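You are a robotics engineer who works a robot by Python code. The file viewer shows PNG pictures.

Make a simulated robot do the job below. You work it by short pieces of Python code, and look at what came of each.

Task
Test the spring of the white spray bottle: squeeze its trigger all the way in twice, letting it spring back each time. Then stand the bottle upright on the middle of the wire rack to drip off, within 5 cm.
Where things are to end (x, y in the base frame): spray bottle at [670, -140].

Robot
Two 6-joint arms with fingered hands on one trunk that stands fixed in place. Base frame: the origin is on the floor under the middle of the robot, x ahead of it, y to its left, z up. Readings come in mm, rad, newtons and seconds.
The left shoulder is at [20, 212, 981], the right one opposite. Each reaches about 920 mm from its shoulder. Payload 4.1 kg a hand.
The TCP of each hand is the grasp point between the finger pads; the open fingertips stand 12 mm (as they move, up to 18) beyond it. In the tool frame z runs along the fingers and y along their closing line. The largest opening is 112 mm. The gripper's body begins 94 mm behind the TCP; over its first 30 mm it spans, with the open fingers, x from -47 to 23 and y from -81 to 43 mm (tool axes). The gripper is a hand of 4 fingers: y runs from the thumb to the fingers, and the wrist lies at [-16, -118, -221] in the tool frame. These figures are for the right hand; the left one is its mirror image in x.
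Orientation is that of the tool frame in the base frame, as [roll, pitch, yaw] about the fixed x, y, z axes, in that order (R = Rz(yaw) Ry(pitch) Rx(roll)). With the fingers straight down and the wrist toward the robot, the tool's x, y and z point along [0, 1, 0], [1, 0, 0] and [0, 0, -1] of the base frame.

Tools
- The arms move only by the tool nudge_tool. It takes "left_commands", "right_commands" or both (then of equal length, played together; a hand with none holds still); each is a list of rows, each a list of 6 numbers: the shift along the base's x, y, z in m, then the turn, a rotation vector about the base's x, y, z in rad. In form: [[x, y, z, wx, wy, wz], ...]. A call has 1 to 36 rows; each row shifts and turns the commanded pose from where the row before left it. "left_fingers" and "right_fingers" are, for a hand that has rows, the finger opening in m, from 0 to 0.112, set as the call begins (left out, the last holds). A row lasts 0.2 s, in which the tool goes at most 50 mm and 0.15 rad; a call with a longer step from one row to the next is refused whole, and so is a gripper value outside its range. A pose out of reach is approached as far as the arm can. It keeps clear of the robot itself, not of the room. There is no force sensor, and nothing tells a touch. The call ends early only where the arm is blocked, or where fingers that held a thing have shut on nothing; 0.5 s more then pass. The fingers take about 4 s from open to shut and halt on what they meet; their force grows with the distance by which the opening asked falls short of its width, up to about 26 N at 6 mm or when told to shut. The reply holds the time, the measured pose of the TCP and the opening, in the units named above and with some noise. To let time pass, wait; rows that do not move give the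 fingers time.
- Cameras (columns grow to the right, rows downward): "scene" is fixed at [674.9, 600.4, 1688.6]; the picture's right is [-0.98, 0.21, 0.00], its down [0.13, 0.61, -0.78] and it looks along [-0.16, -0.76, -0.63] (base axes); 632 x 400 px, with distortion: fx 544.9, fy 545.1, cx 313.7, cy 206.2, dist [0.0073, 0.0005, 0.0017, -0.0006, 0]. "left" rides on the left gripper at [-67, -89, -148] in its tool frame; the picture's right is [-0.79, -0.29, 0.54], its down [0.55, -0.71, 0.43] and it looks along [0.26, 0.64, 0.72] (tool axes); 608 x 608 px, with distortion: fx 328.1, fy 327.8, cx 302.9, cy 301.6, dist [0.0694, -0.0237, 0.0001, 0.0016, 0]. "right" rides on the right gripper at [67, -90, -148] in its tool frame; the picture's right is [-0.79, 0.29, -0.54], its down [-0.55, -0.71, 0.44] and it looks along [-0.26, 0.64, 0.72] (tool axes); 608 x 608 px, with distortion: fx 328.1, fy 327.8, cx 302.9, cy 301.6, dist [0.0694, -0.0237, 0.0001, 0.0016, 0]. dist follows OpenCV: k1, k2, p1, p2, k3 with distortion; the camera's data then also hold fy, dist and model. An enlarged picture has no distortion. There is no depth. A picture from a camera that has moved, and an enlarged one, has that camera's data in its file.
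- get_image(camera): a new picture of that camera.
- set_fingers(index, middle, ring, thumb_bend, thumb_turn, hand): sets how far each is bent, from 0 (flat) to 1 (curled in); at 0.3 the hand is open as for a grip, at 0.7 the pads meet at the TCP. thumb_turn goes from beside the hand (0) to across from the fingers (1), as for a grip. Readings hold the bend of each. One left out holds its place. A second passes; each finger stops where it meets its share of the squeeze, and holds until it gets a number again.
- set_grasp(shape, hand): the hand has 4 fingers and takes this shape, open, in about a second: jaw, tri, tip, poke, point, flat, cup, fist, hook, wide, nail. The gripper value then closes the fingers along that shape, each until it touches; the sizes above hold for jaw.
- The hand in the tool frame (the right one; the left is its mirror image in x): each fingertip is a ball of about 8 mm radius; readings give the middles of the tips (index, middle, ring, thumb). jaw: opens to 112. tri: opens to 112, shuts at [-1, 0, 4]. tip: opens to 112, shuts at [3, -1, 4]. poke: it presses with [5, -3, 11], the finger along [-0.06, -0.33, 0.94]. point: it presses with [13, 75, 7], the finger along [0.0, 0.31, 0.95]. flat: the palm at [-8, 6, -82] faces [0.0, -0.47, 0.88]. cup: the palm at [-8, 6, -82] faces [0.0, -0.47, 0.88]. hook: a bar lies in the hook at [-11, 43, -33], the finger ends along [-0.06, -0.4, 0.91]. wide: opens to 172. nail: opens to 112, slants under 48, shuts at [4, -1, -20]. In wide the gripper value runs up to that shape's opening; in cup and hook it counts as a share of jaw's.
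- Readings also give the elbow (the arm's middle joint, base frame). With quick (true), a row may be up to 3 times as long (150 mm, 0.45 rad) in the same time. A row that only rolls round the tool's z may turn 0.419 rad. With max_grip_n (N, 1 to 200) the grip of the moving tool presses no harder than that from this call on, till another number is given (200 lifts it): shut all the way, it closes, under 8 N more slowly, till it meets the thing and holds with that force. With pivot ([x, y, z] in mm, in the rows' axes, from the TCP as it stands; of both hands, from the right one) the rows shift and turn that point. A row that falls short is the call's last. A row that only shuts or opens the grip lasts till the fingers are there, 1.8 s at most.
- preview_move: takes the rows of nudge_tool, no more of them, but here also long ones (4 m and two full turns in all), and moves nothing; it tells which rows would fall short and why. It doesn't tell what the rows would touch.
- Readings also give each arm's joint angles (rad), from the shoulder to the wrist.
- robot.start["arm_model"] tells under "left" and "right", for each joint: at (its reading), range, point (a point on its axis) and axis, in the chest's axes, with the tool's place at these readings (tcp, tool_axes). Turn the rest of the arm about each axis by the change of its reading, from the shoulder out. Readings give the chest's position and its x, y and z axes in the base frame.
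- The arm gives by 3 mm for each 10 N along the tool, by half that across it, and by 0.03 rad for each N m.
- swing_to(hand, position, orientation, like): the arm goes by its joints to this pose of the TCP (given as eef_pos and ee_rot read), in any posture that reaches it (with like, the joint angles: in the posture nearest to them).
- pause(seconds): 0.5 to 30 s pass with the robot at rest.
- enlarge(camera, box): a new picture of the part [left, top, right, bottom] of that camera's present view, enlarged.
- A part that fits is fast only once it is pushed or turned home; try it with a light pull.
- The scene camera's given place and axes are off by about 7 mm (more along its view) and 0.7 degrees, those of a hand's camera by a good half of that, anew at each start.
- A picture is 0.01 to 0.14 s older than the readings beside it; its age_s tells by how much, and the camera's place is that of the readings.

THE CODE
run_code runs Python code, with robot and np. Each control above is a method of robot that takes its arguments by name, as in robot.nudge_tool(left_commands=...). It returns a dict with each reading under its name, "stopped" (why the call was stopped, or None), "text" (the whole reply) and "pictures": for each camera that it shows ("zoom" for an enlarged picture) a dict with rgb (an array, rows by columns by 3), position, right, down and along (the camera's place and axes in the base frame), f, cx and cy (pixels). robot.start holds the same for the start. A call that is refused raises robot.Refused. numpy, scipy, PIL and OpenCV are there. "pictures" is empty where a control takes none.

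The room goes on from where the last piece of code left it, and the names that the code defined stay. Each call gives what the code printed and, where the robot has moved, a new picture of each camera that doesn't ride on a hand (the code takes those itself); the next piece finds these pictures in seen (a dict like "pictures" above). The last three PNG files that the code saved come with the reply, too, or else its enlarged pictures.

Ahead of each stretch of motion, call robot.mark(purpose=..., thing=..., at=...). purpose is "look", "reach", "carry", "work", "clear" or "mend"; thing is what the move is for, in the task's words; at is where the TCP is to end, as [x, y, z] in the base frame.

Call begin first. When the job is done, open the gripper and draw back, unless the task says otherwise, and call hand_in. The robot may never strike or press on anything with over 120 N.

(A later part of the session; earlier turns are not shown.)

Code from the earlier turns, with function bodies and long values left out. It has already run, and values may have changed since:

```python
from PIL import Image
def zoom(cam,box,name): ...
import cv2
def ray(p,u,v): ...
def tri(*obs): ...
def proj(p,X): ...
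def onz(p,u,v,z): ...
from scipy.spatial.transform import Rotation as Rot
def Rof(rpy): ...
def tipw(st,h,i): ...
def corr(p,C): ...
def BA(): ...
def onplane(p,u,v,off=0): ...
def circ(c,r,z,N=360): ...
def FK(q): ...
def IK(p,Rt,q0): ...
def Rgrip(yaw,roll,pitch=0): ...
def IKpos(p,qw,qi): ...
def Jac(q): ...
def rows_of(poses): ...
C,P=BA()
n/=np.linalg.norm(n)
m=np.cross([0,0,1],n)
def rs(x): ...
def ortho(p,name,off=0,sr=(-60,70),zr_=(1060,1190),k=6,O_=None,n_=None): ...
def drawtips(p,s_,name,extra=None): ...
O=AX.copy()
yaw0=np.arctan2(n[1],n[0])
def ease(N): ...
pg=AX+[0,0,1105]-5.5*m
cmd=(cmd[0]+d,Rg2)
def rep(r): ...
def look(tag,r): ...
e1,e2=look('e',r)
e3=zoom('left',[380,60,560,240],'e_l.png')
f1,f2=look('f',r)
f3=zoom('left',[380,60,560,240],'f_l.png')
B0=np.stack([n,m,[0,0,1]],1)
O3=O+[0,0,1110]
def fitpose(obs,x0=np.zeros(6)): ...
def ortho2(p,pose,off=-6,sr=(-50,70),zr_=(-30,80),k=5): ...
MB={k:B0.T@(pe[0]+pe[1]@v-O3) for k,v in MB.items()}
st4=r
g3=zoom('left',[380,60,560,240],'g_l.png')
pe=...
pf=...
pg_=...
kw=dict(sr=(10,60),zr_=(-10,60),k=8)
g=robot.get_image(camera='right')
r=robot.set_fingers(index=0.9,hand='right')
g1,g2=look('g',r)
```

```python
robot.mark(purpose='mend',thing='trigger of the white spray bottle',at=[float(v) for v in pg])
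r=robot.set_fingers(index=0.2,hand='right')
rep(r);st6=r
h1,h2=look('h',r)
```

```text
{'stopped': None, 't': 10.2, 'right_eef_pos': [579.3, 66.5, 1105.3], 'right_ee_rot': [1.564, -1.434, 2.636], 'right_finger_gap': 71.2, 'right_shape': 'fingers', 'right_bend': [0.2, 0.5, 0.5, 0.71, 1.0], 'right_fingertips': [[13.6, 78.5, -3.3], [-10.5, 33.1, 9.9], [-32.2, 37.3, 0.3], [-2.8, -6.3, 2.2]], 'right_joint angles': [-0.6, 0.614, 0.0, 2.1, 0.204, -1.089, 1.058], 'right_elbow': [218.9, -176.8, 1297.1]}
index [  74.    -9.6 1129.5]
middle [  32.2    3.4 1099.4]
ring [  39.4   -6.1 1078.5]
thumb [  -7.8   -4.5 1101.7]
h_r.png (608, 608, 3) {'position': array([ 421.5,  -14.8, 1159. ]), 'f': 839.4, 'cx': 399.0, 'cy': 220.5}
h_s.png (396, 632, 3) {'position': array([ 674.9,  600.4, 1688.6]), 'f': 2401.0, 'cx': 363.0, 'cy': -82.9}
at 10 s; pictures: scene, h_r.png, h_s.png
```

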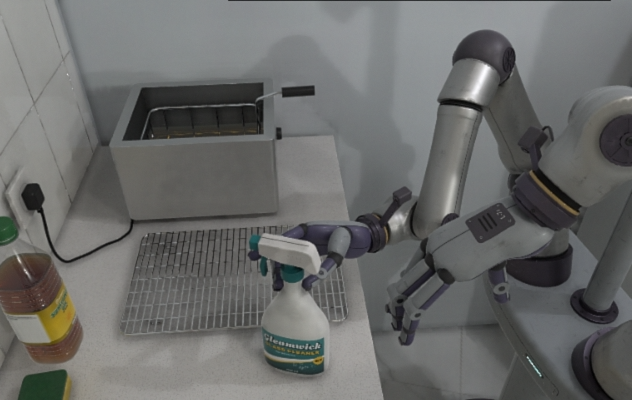

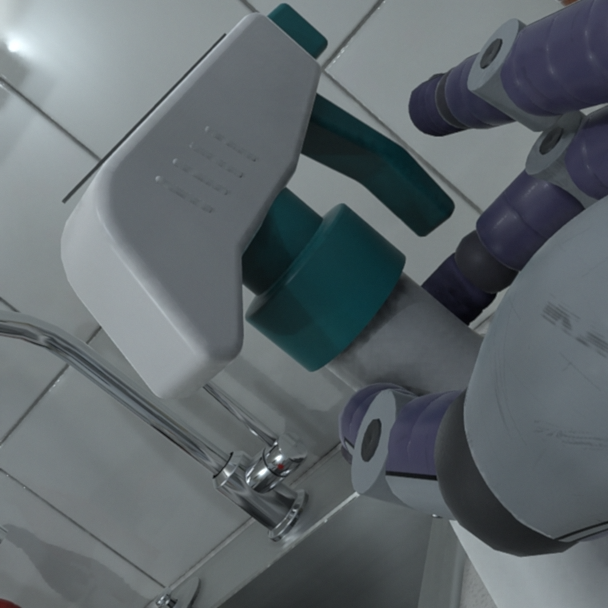

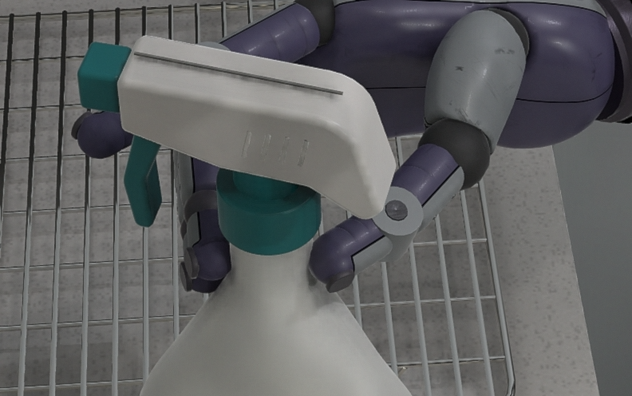

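```python
h3=zoom('left',[380,60,560,240],'h_l.png');h3['cam']=1
ph=fitpose([('seamr',h2,343,93),('seamf',h2,134,53),('rib1t',h1,158,178),('rib1b',h1,213,210),('rib4t',h1,207,129),('rib4b',h1,256,161),('seamr',h1,64,201),('seamf',h1,223,35)])
pg_=fitpose([('seamr',g2,352,98),('seamf',g2,148,49),('rib1t',g1,142,196),('rib1b',g1,198,227),('rib4t',g1,196,140),('rib4b',g1,247,173),('seamr',g1,49,216),('seamf',g1,220,35)])
Image.fromarray(np.hstack([ortho2(a,b,**kw) for a,b in((e1,pe),(g1,pg_),(h1,ph))])).save('o1.png')
print(st6['text'])
```

```text
h_l.png (608, 608, 3) {'position': array([ 350.6,  161.6, 1348.3]), 'f': 1141.7, 'cx': -256.9, 'cy': 815.2}
shift [12.8 -1.3 -0.5] rot deg [ 0.3 -0.1  5.2] res 1.8
shift [ 9.3 -1.4 -0.5] rot deg [0.6 0.2 1.4] res 2.0
t: 10.2
left_eef_pos: [439.8, 226.8, 1200.3]
left_ee_rot: [3.139, 0.001, 1.571]
left_finger_gap: 111.7
left_shape: jaw
left_bend: [0.3, 0.3, 0.3, 0.3, 0.97]
left_fingertips: [[-12.5, 63.7, 3.7], [11.4, 64.5, 3.8], [33.8, 63.4, -0.5], [0.1, -64.6, 1.8]]
left_joint angles: [-0.538, -0.003, 0.0, 1.648, -0.646, 1.122, 0.595]
left_elbow: [50.3, 324.5, 1337.9]
right_eef_pos: [579.3, 66.5, 1105.3]
right_ee_rot: [1.564, -1.434, 2.636]
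right_finger_gap: 71.2
right_shape: fingers
right_bend: [0.2, 0.5, 0.5, 0.71, 1.0]
right_fingertips: [[13.6, 78.5, -3.3], [-10.5, 33.1, 9.9], [-32.2, 37.3, 0.3], [-2.8, -6.3, 2.2]]
right_joint angles: [-0.6, 0.614, 0.0, 2.1, 0.204, -1.089, 1.058]
right_elbow: [218.9, -176.8, 1297.1]
chest position: [-0.2, 0.0, 981.3]
chest axes: [[1.0, 0.0, 0.0001], [0.0, 1.0, 0.0], [-0.0001, 0.0, 1.0]]
at 10 s; pictures: h_l.png, o1.png
```

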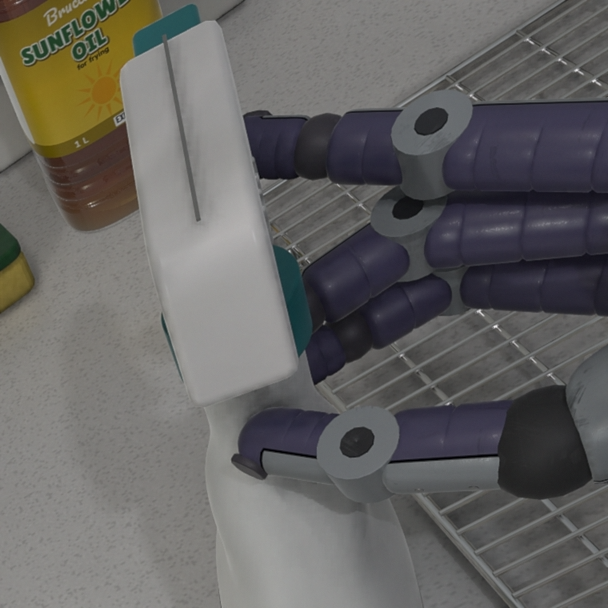

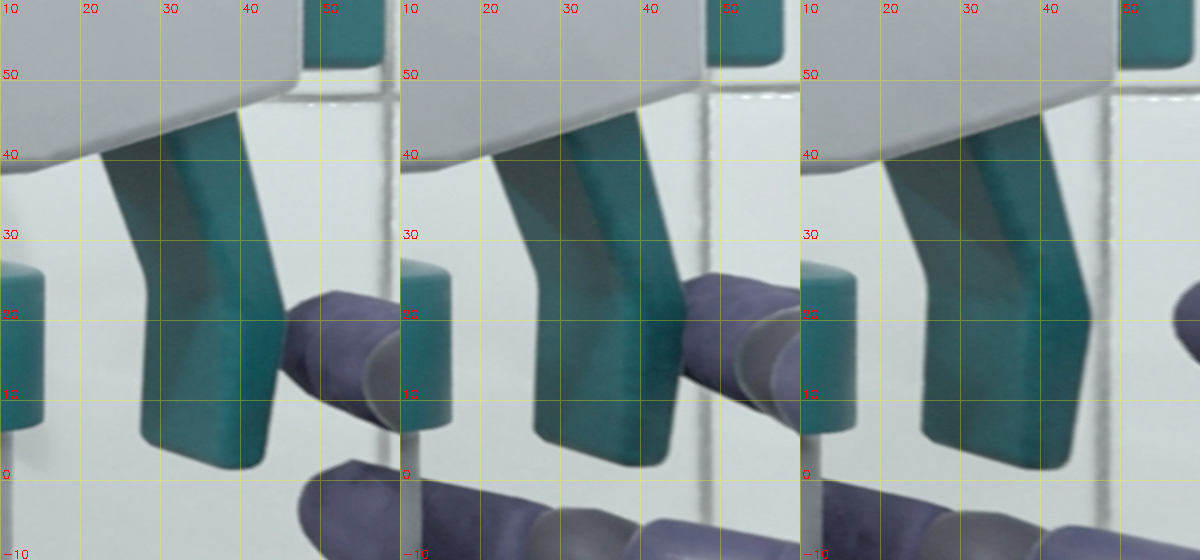

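```python
def frame(yaw): return np.array([np.cos(yaw),np.sin(yaw),0]),np.array([-np.sin(yaw),np.cos(yaw),0])
yb=yaw0+np.radians(5.2);nb,mb=frame(yb);Ab=O+12.8*n-1.3*m
pq=Ab+14*nb-7.5*mb+[0,0,1127]
robot.mark(purpose='mend',thing='trigger of the white spray bottle',at=[float(v) for v in pq])
r=robot.set_fingers(middle=0.27,ring=0.33,thumb_bend=0.4,hand='right')
rep(r);st7=r
i1,i2=look('i',r)
i3=zoom('left',[380,60,560,240],'i_l.png');i3['cam']=1
```

```text
{'stopped': None, 't': 11.4, 'right_eef_pos': [579.0, 67.1, 1103.4], 'right_ee_rot': [1.564, -1.432, 2.636], 'right_finger_gap': 116.5, 'right_shape': 'fingers', 'right_bend': [0.2, 0.29, 0.33, 0.39, 1.0], 'right_fingertips': [[13.6, 78.5, -4.0], [-10.8, 65.4, 6.1], [-33.4, 60.5, 0.3], [-16.9, -49.2, 1.1]], 'right_joint angles': [-0.599, 0.616, 0.0, 2.1, 0.201, -1.093, 1.058], 'right_elbow': [219.0, -178.2, 1295.9]}
index [  73.4   -9.9 1127.7]
middle [  63.7    0.2 1101.8]
ring [  62.    -5.6 1078.7]
thumb [ -48.9   -5.4 1079.9]
i_r.png (608, 608, 3) {'position': array([ 421.1,  -14.7, 1158. ]), 'f': 839.8, 'cx': 396.5, 'cy': 218.1}
i_s.png (396, 632, 3) {'position': array([ 674.9,  600.4, 1688.6]), 'f': 2401.0, 'cx': 363.0, 'cy': -87.3}
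i_l.png (608, 608, 3) {'position': array([ 350.7,  161.5, 1348.3]), 'f': 1141.7, 'cx': -256.9, 'cy': 815.2}
at 11 s; pictures: scene, i_r.png, i_s.png, i_l.png
```

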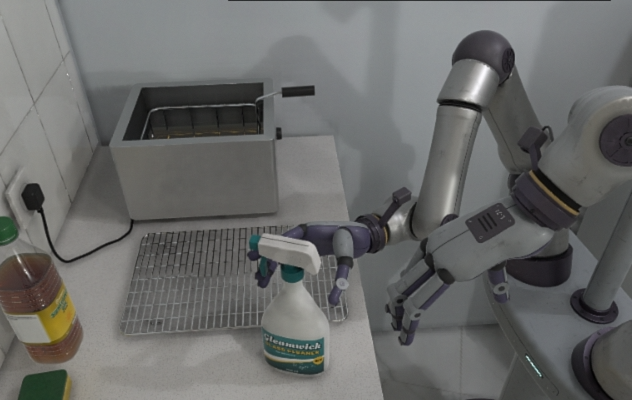

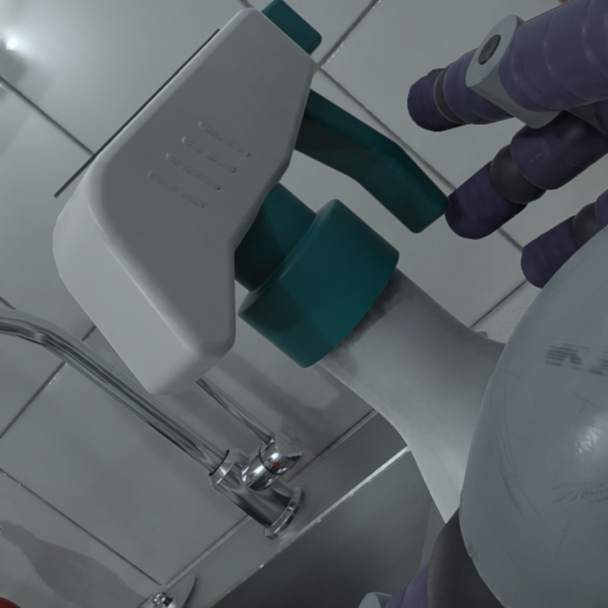

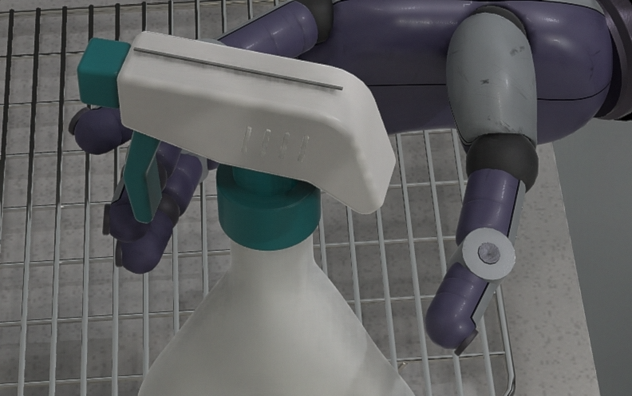

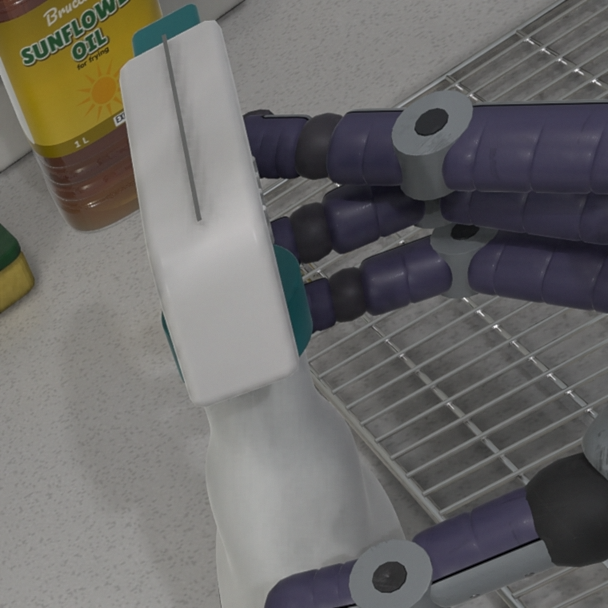

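```python
def goto(p,Rt,cur,N,**k):
    global cmd
    d=np.array(p)-np.array(cur);w=Rot.from_matrix(Rt@cmd[1].T).as_rotvec()
    rows=[[float(v) for v in np.concatenate([d/1000,w])*f] for f in np.diff(ease(N))]
    r=robot.nudge_tool(right_commands=rows,**k);cmd=(cmd[0]+d,Rt);return r
def rep(r):
    print({k:v for k,v in r.items() if k in('t','stopped','right_eef_pos','right_ee_rot','right_finger_gap','right_shape','right_bend','right_fingertips')})
    for i,nm in enumerate(['index','middle','ring','thumb']):
        X=tipw(r,'right',i)-Ab;print(nm,np.round([X@nb,X@mb,X[2]],1))
Rq=Rgrip(yb-np.radians(2.5),np.radians(3))
r=goto(pq,Rq,st7['right_eef_pos'],4)
print(pq);rep(r);st8=r
j1,j2=look('j',r)
```

```text
[ 604.42770543   51.22258439 1127.        ]
{'stopped': None, 't': 12.7, 'right_eef_pos': [603.6, 49.8, 1127.7], 'right_ee_rot': [1.58, -1.519, 2.662], 'right_finger_gap': 115.4, 'right_shape': 'fingers', 'right_bend': [0.2, 0.27, 0.33, 0.43, 1.0], 'right_fingertips': [[13.6, 78.5, -4.0], [-10.5, 69.6, 4.5], [-33.4, 60.5, 0.3], [-17.3, -47.3, 0.7]]}
index [  91.3  -16.5 1145.3]
middle [  84.    -7.7 1120.8]
ring [  75.9  -11.6 1097.5]
thumb [ -32.4   -6.4 1108. ]
j_r.png (608, 608, 3) {'position': array([ 455.4,  -39.7, 1191.3]), 'f': 839.4, 'cx': 391.4, 'cy': 215.6}
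j_s.png (396, 632, 3) {'position': array([ 674.9,  600.4, 1688.6]), 'f': 2398.8, 'cx': 450.8, 'cy': -7.8}
at 13 s; pictures: scene, j_r.png, j_s.png
```

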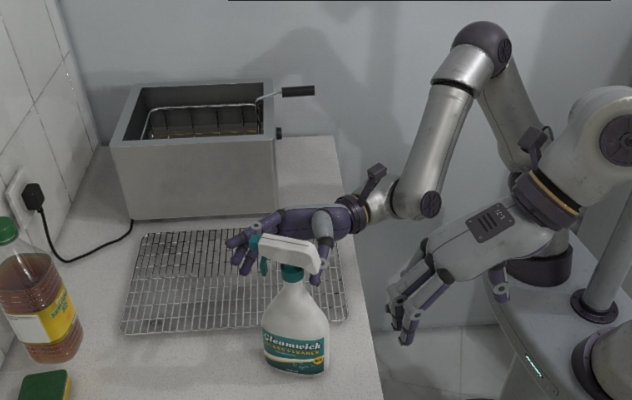

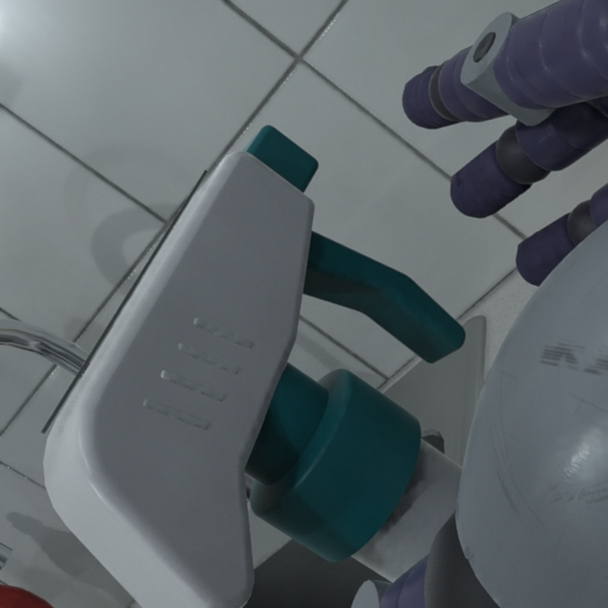

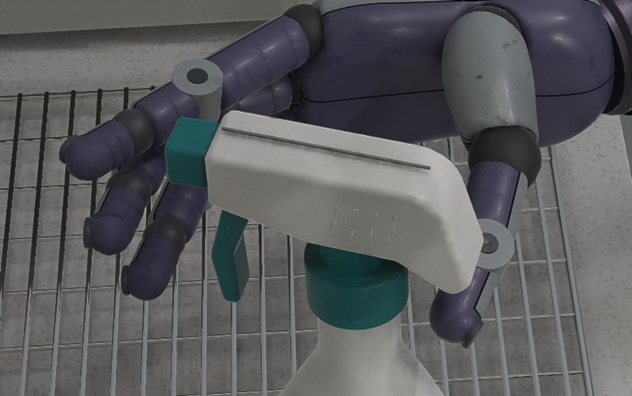

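```python
pq=Ab+14*nb-7.5*mb+[0,0,1126.5]
robot.mark(purpose='reach',thing='trigger of the white spray bottle',at=[float(v) for v in pq])
r=goto(pq,Rq,st8['right_eef_pos'],5,right_fingers=0.072)
rep(r);st9=r
k1,k2=look('k',r)
k3=zoom('left',[380,60,560,240],'k_l.png');k3['cam']=1
```

```text
{'stopped': None, 't': 14.2, 'right_eef_pos': [605.6, 52.9, 1126.0], 'right_ee_rot': [1.634, -1.515, 2.607], 'right_finger_gap': 72.5, 'right_shape': 'jaw', 'right_bend': [0.44, 0.44, 0.44, 0.44, 0.99], 'right_fingertips': [[10.4, 44.0, 3.6], [-10.6, 43.9, 3.5], [-32.0, 43.6, -0.1], [0.1, -45.0, 3.1]]}
index [  57.8   -3.8 1138.8]
middle [  58.9   -4.  1117.8]
ring [  59.6   -7.7 1096.5]
thumb [ -30.4   -0.4 1123.6]
k_r.png (608, 608, 3) {'position': array([ 455.4,  -38.9, 1188.7]), 'f': 839.8, 'cx': 401.5, 'cy': 213.0}
k_s.png (396, 632, 3) {'position': array([ 674.9,  600.4, 1688.6]), 'f': 2398.8, 'cx': 455.2, 'cy': -21.0}
k_l.png (608, 608, 3) {'position': array([ 350.7,  161.5, 1348.2]), 'f': 1141.7, 'cx': -256.9, 'cy': 815.2}
at 14 s; pictures: scene, k_r.png, k_s.png, k_l.png
```

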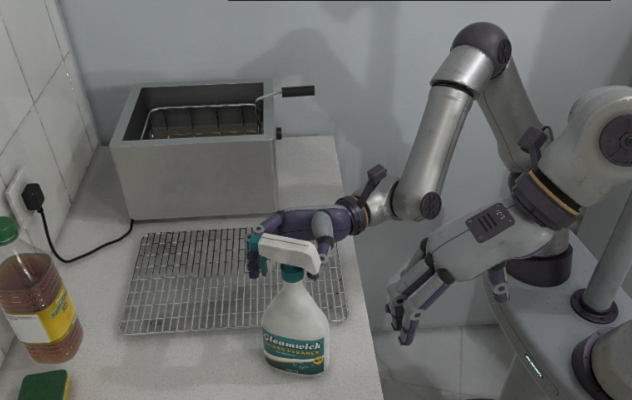

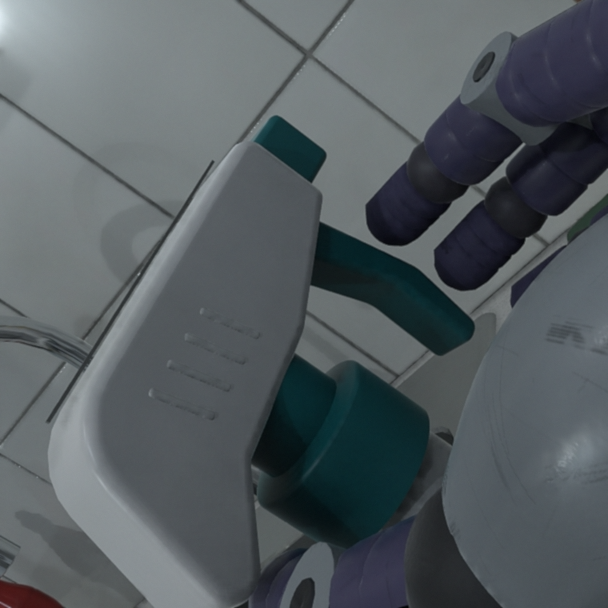

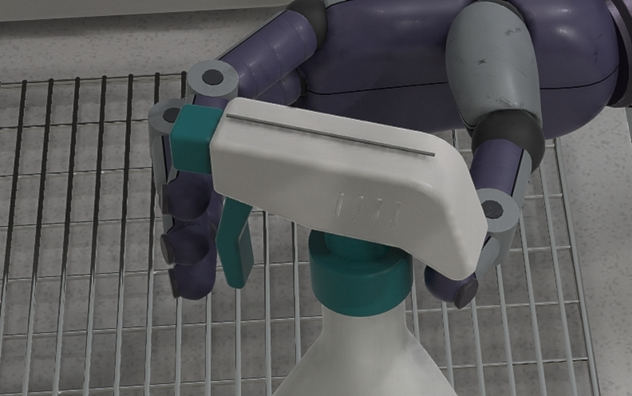

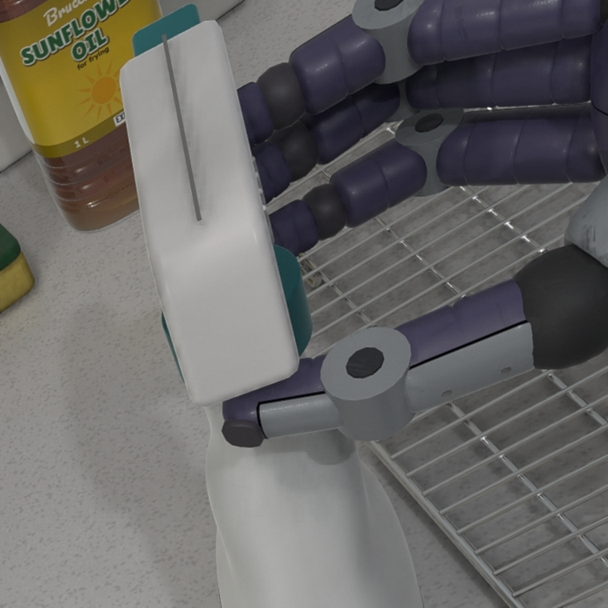

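```python
pk=fitpose([('seamr',k2,434,154),('seamf',k2,227,115),('seamr',k3,199,220),('seamf',k3,164,35),('rib1t',k1,152,393),('rib1b',k1,214,416),('rib4t',k1,202,312),('rib4b',k1,258,336),('seamr',k1,48,420),('seamf',k1,212,161)])
for nm,ob in(('index',[(k1,395,217),(k2,184,196)]),('middle',[(k1,462,262),(k2,186,241)])):
    X,e=tri(*[(corr(p,C),u,v) for p,u,v in ob]);print(nm,(pk[1].T@(X-pk[0])).round(1),e)
for i in range(4): print((pk[1].T@(tipw(st9,'right',i)-pk[0])).round(1))
drawtips(k2,st9,'d3.png')
Image.fromarray(np.hstack([ortho2(k1,pk),ortho2(k2,pk,6)])).save('o1.png')
```

```text
shift [12.9 -2.9  0.1] rot deg [-1.1  0.3  4.3] res 3.5
index [58.5 -1.3 29.8] [0.6, 0.6]
middle [59.8 -1.1  9.1] [0.4, 0.4]
[57.8 -1.8 29. ]
[58.9 -1.7  8.1]
[ 59.8  -5.  -13.4]
[-30.4   0.5  13.4]
at 14 s; pictures: d3.png, o1.png
```

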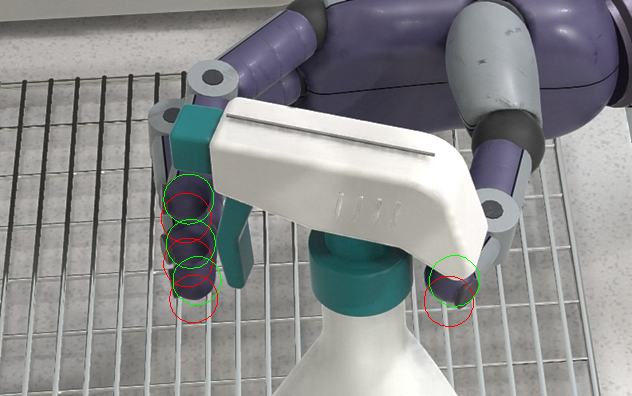

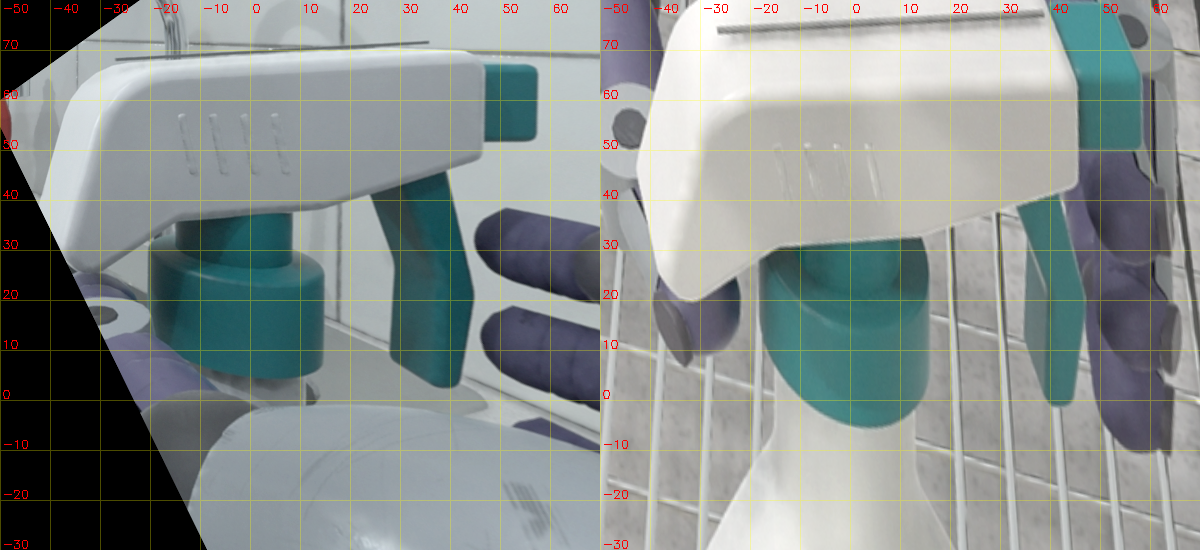

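```python
pq=np.array(st9['right_eef_pos'])+2.5*mb+[0,0,1]
robot.mark(purpose='work',thing='trigger of the white spray bottle',at=[float(v) for v in pq])
d=2.5*mb+[0,0,1];w=np.array([0,0,np.radians(2)])
rows=[[float(v) for v in np.concatenate([d/1000,w])]]+[[0]*6]*9
r=robot.nudge_tool(right_commands=rows,right_fingers=0.028);cmd=(cmd[0]+d,Rot.from_rotvec(w).as_matrix()@cmd[1])
rep(r);st10=r
l1,l2=look('l',r)
l3=zoom('left',[380,60,560,240],'l_l.png');l3['cam']=1
```

```text
{'stopped': None, 't': 17.1, 'right_eef_pos': [605.9, 53.5, 1126.8], 'right_ee_rot': [1.595, -1.526, 2.682], 'right_finger_gap': 42.9, 'right_shape': 'jaw', 'right_bend': [0.52, 0.56, 0.58, 0.55, 1.0], 'right_fingertips': [[9.0, 33.0, 5.1], [-10.4, 27.7, 3.9], [-31.2, 24.6, 0.0], [-1.4, -30.9, 3.2]]}
index [  47.     0.  1137.3]
middle [  42.6   -1.2 1117.6]
ring [  40.4   -5.1 1096.7]
thumb [ -16.4   -1.3 1124. ]
l_r.png (608, 608, 3) {'position': array([ 460.5,  -40. , 1190.3]), 'f': 839.4, 'cx': 391.5, 'cy': 223.1}
l_s.png (396, 632, 3) {'position': array([ 674.9,  600.4, 1688.6]), 'f': 2398.8, 'cx': 455.2, 'cy': -21.0}
l_l.png (608, 608, 3) {'position': array([ 350.8,  161.5, 1348.2]), 'f': 1141.7, 'cx': -256.9, 'cy': 815.2}
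at 17 s; pictures: scene, l_r.png, l_s.png, l_l.png
```

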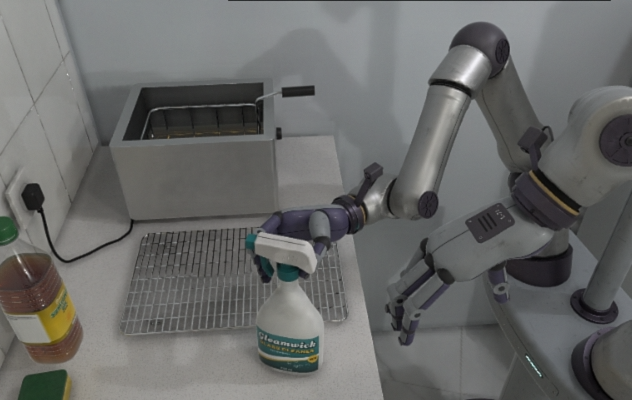

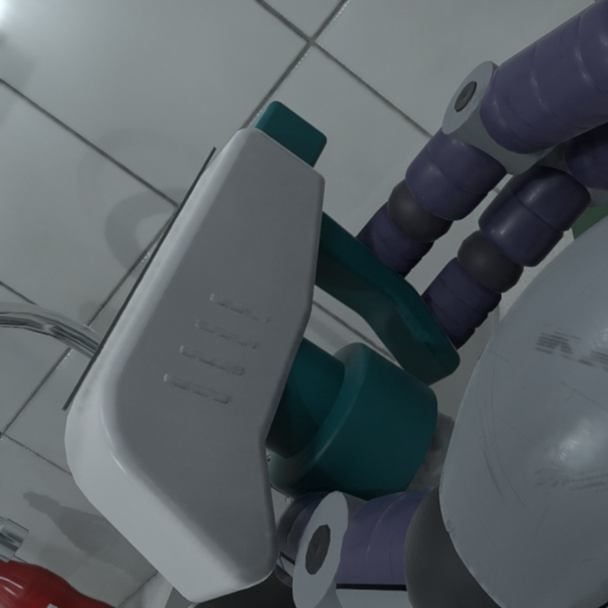

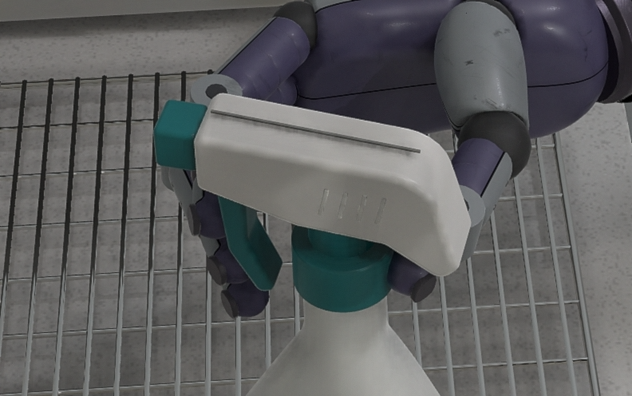

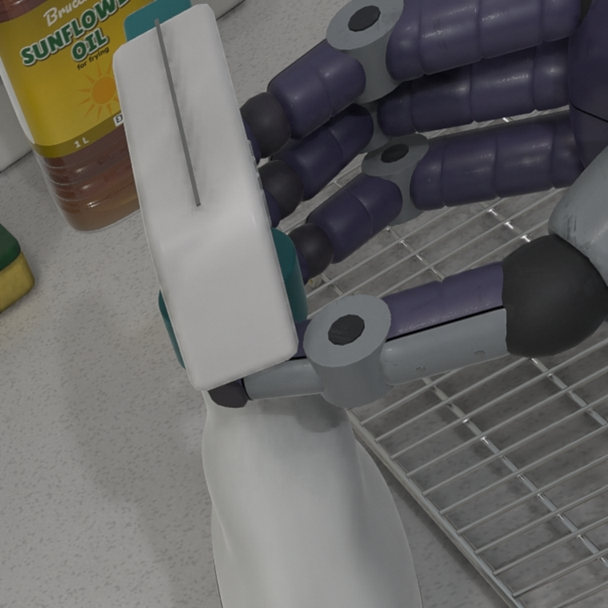

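```python
pl=fitpose([('seamr',l2,420,151),('seamf',l2,211,112),('seamr',l3,198,205),('seamf',l3,156,20),('rib1t',l1,166,378),('rib1b',l1,229,400),('rib4t',l1,213,298),('rib4b',l1,269,321),('seamr',l1,65,408),('seamf',l1,214,149)])
Image.fromarray(np.vstack([np.hstack([ortho2(k1,pk),ortho2(k2,pk,6)]),np.hstack([ortho2(l1,pl),ortho2(l2,pl,6)])])).save('o1.png')
kw2=dict(sr=(0,60),zr_=(-10,70),k=10)
Image.fromarray(np.hstack([cv2.addWeighted(ortho2(k1,pk,**kw2),.5,ortho2(l1,pl,**kw2),.5,0),cv2.addWeighted(ortho2(k2,pk,6,**kw2),.5,ortho2(l2,pl,6,**kw2),.5,0)])).save('o2.png')
print(st10['text'])
```

```text
shift [18.5 -0.6  0.6] rot deg [ 0.3 -1.1  5.7] res 4.4
t: 17.1
left_eef_pos: [439.9, 226.7, 1200.2]
left_ee_rot: [3.139, 0.001, 1.571]
left_finger_gap: 111.7
left_shape: jaw
left_bend: [0.3, 0.3, 0.3, 0.3, 0.97]
left_fingertips: [[-12.5, 63.7, 3.7], [11.4, 64.5, 3.8], [33.8, 63.4, -0.5], [0.1, -64.6, 1.8]]
left_joint angles: [-0.538, -0.003, 0.0, 1.648, -0.646, 1.122, 0.595]
left_elbow: [50.3, 324.5, 1337.9]
right_eef_pos: [605.9, 53.5, 1126.8]
right_ee_rot: [1.595, -1.526, 2.682]
right_finger_gap: 42.9
right_shape: jaw
right_bend: [0.52, 0.56, 0.58, 0.55, 1.0]
right_fingertips: [[9.0, 33.0, 5.1], [-10.4, 27.7, 3.9], [-31.2, 24.6, 0.0], [-1.4, -30.9, 3.2]]
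right_joint angles: [-0.525, 0.562, 0.0, 1.997, 0.073, -0.852, 1.183]
right_elbow: [218.3, -205.2, 1297.3]
right joints allow a turn about the tool's z of: [0.524, -5.061]
chest position: [0.0, 0.0, 981.3]
chest axes: [[1.0, 0.0, -0.0001], [0.0, 1.0, 0.0], [0.0001, 0.0, 1.0]]
at 17 s; pictures: o1.png, o2.png
```

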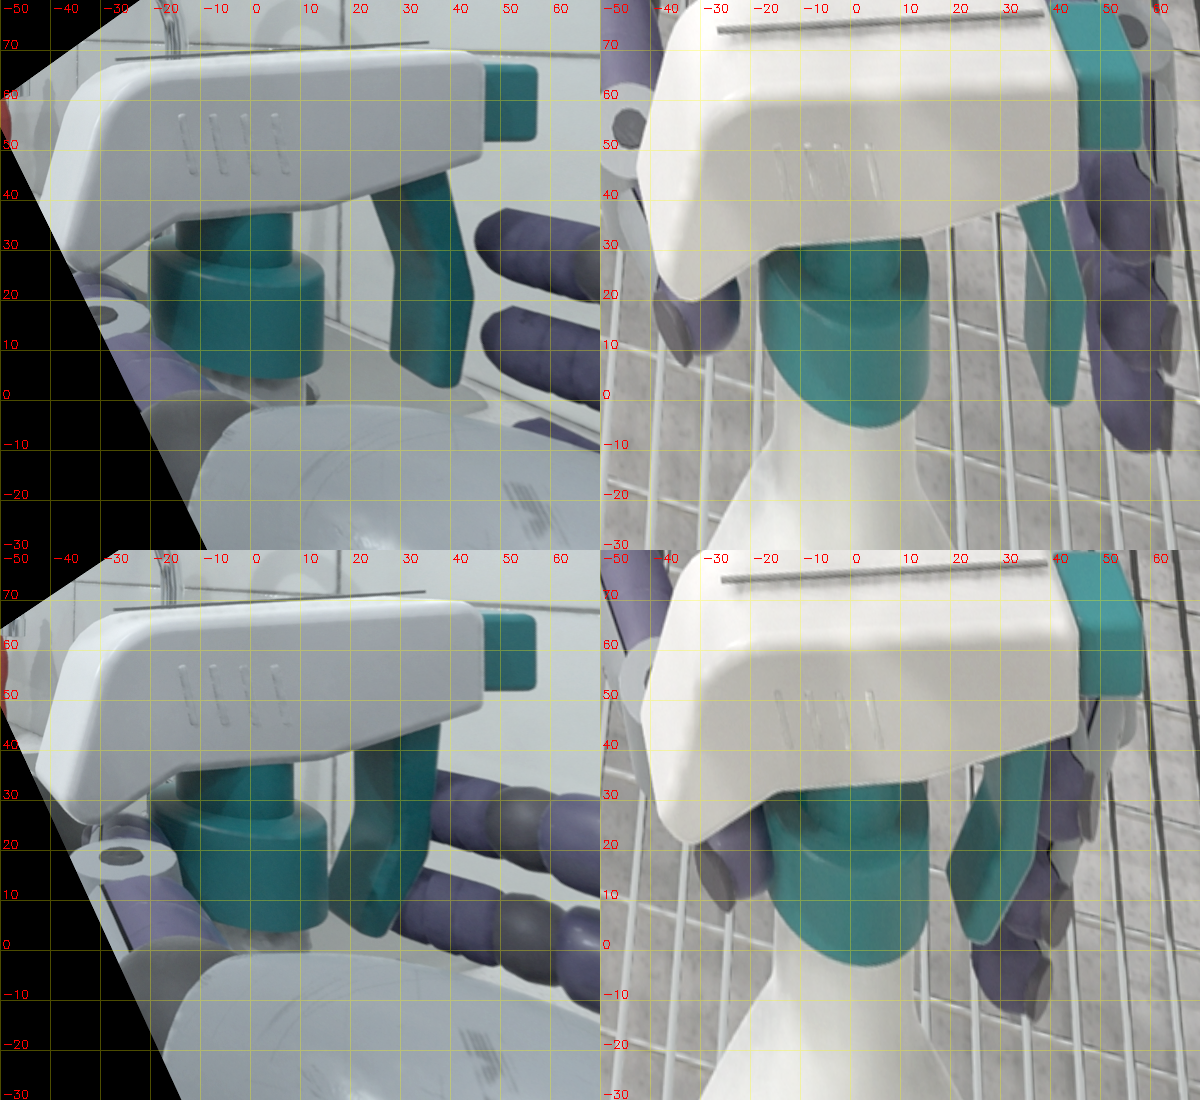

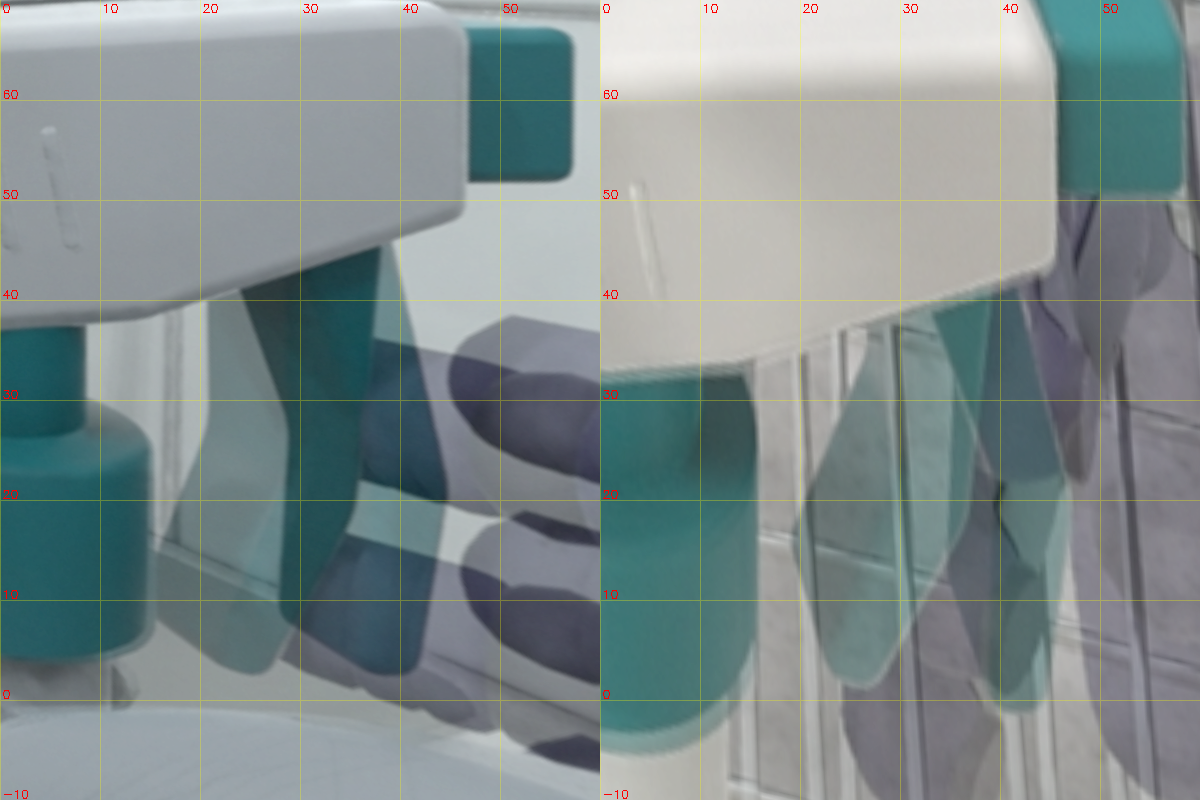

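```python
r=robot.nudge_tool(right_commands=[[0]*6]*2,right_fingers=0.014)
rep(r);st11=r
m1,m2=look('m',r)
```

```text
{'stopped': None, 't': 17.7, 'right_eef_pos': [605.8, 53.6, 1126.9], 'right_ee_rot': [1.627, -1.525, 2.65], 'right_finger_gap': 42.9, 'right_shape': 'jaw', 'right_bend': [0.52, 0.56, 0.58, 0.55, 1.0], 'right_fingertips': [[9.0, 33.0, 5.1], [-10.4, 27.7, 3.9], [-31.2, 24.6, 0.0], [-1.4, -30.9, 3.2]]}
index [  46.9    0.1 1137.4]
middle [  42.4   -1.1 1117.8]
ring [  40.3   -5.1 1096.9]
thumb [ -16.5   -1.3 1124.1]
m_r.png (608, 608, 3) {'position': array([ 460.5,  -39.9, 1190.3]), 'f': 839.4, 'cx': 391.5, 'cy': 223.1}
m_s.png (396, 632, 3) {'position': array([ 674.9,  600.4, 1688.6]), 'f': 2398.8, 'cx': 455.2, 'cy': -21.0}
at 18 s; pictures: scene, m_r.png, m_s.png
```

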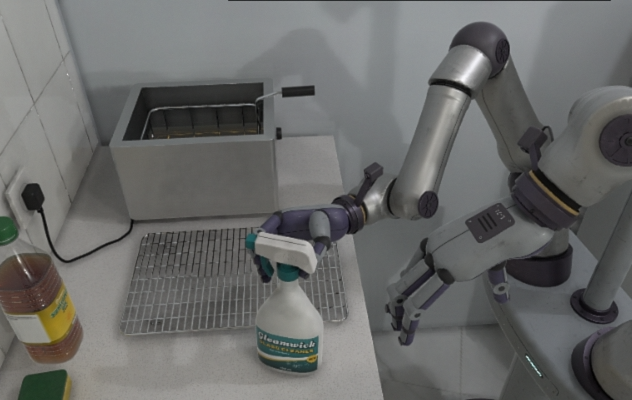

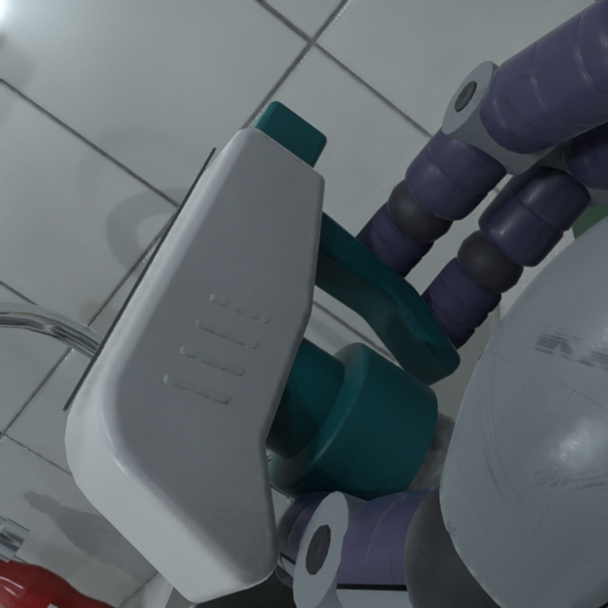

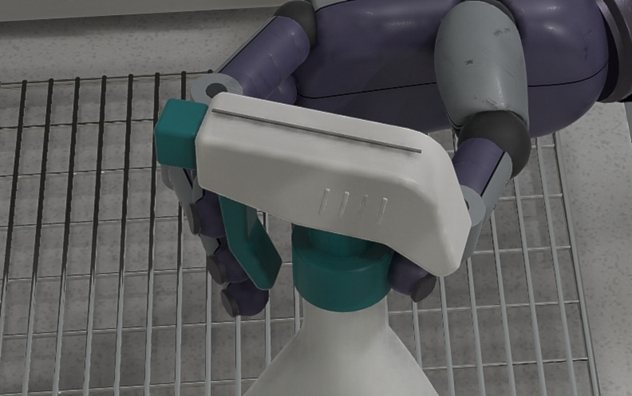

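```python
def tz(tag):
    a=zoom('right',[265,300,365,400],tag+'.png');a['cam']=2;return a
t26=tz('t26')
r=robot.nudge_tool(right_commands=[[0]*6]*3,right_fingers=0.0,max_grip_n=19)
rep(r);st12=r
t19=tz('t19')
Image.fromarray(np.clip(np.hstack([t26['rgb'],t19['rgb']])*1.7,0,255).astype(np.uint8)).save('cmp.png')
n1,n2=look('n',r)
```

```text
t26.png (608, 608, 3) {'position': array([ 460.5,  -39.9, 1190.3]), 'f': 1999.5, 'cx': 230.7, 'cy': 10.5}
{'stopped': None, 't': 18.5, 'right_eef_pos': [605.9, 53.5, 1126.9], 'right_ee_rot': [1.616, -1.524, 2.659], 'right_finger_gap': 42.8, 'right_shape': 'jaw', 'right_bend': [0.51, 0.56, 0.58, 0.55, 1.0], 'right_fingertips': [[9.0, 33.0, 5.1], [-10.4, 27.7, 3.9], [-31.2, 24.6, 0.0], [-0.3, -31.4, 3.1]]}
index [  47.    -0.1 1137.4]
middle [  42.6   -1.2 1117.8]
ring [  40.4   -5.2 1096.9]
thumb [ -16.9   -1.4 1125.1]
t19.png (608, 608, 3) {'position': array([ 460.6,  -40.3, 1191.3]), 'f': 1999.5, 'cx': 230.7, 'cy': 10.5}
n_r.png (608, 608, 3) {'position': array([ 460.6,  -40.3, 1191.3]), 'f': 839.8, 'cx': 389.0, 'cy': 218.1}
n_s.png (396, 632, 3) {'position': array([ 674.9,  600.4, 1688.6]), 'f': 2398.8, 'cx': 455.2, 'cy': -21.0}
at 19 s; pictures: scene, cmp.png, n_r.png, n_s.png
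```

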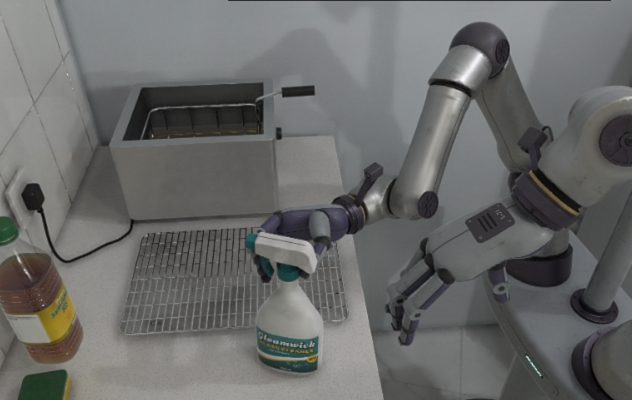

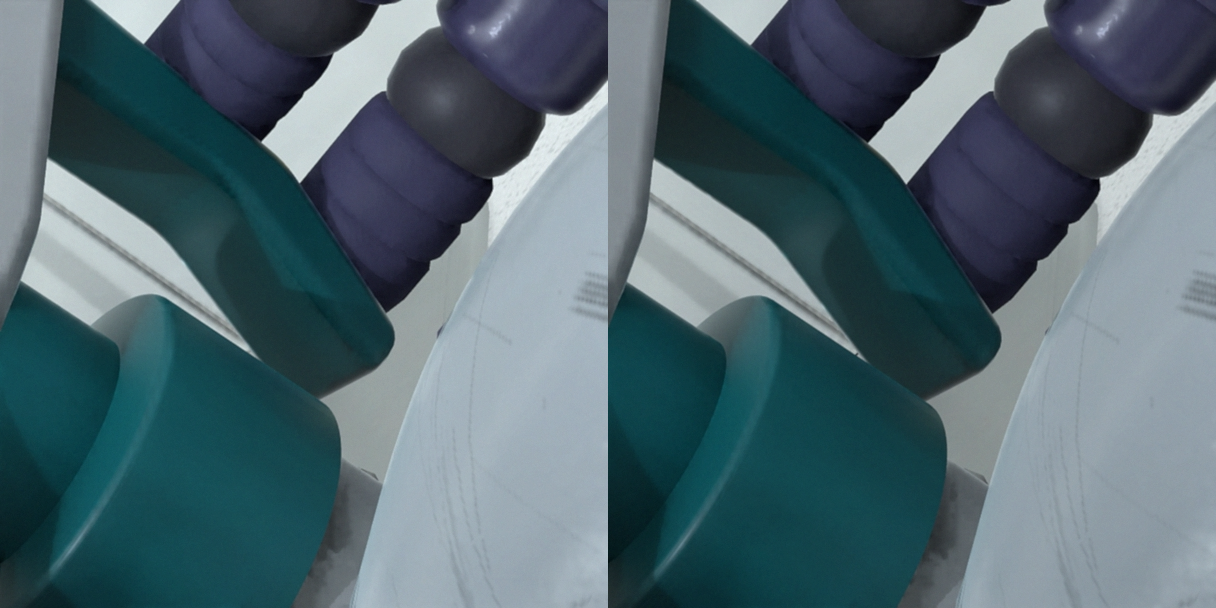

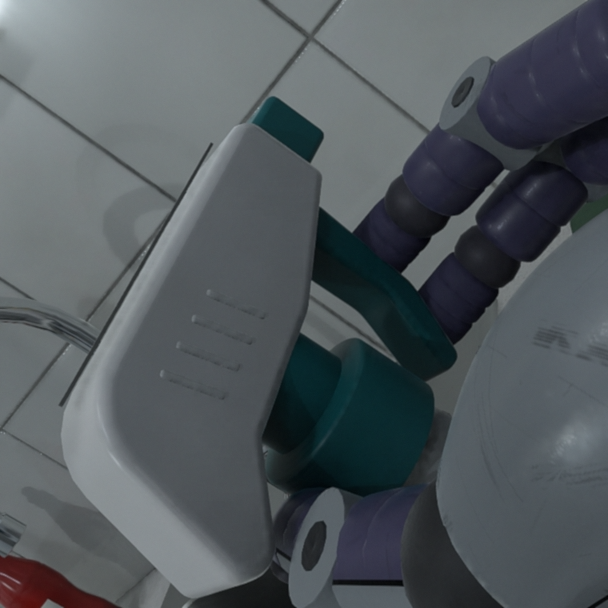

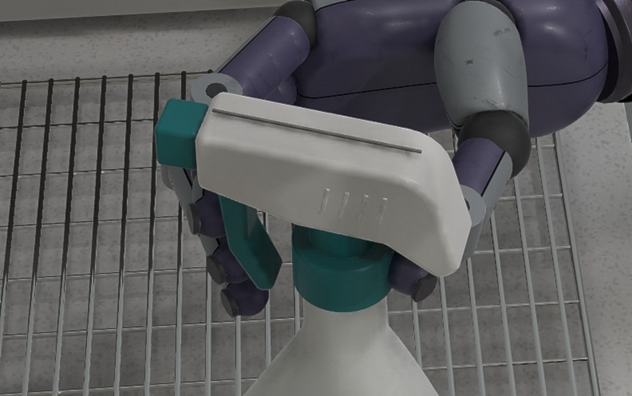

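```python
r=robot.nudge_tool(right_commands=[[0]*6]*3,right_fingers=0.0,max_grip_n=13)
rep(r);st13=r
t13=tz('t13')
Image.fromarray(np.clip(np.hstack([t26['rgb'],t13['rgb']])*1.7,0,255).astype(np.uint8)).save('cmp.png')
n1,n2=look('n',r)
```

```text
{'stopped': None, 't': 19.3, 'right_eef_pos': [606.0, 53.5, 1127.3], 'right_ee_rot': [1.614, -1.523, 2.661], 'right_finger_gap': 45.1, 'right_shape': 'jaw', 'right_bend': [0.52, 0.55, 0.58, 0.55, 1.0], 'right_fingertips': [[9.0, 33.0, 5.1], [-10.9, 29.9, 3.3], [-31.2, 24.6, 0.0], [-0.8, -33.9, 3.0]]}
index [  47.1   -0.  1137.9]
middle [  44.9   -1.8 1117.8]
ring [  40.5   -5.1 1097.3]
thumb [ -19.3   -1.4 1124.9]
t13.png (608, 608, 3) {'position': array([ 459.3,  -40.8, 1191.9]), 'f': 1999.5, 'cx': 230.7, 'cy': 10.5}
n_r.png (608, 608, 3) {'position': array([ 459.3,  -40.9, 1191.9]), 'f': 839.4, 'cx': 388.9, 'cy': 215.6}
n_s.png (396, 632, 3) {'position': array([ 674.9,  600.4, 1688.6]), 'f': 2398.8, 'cx': 455.2, 'cy': -16.5}
at 19 s; pictures: scene, cmp.png, n_r.png, n_s.png
```

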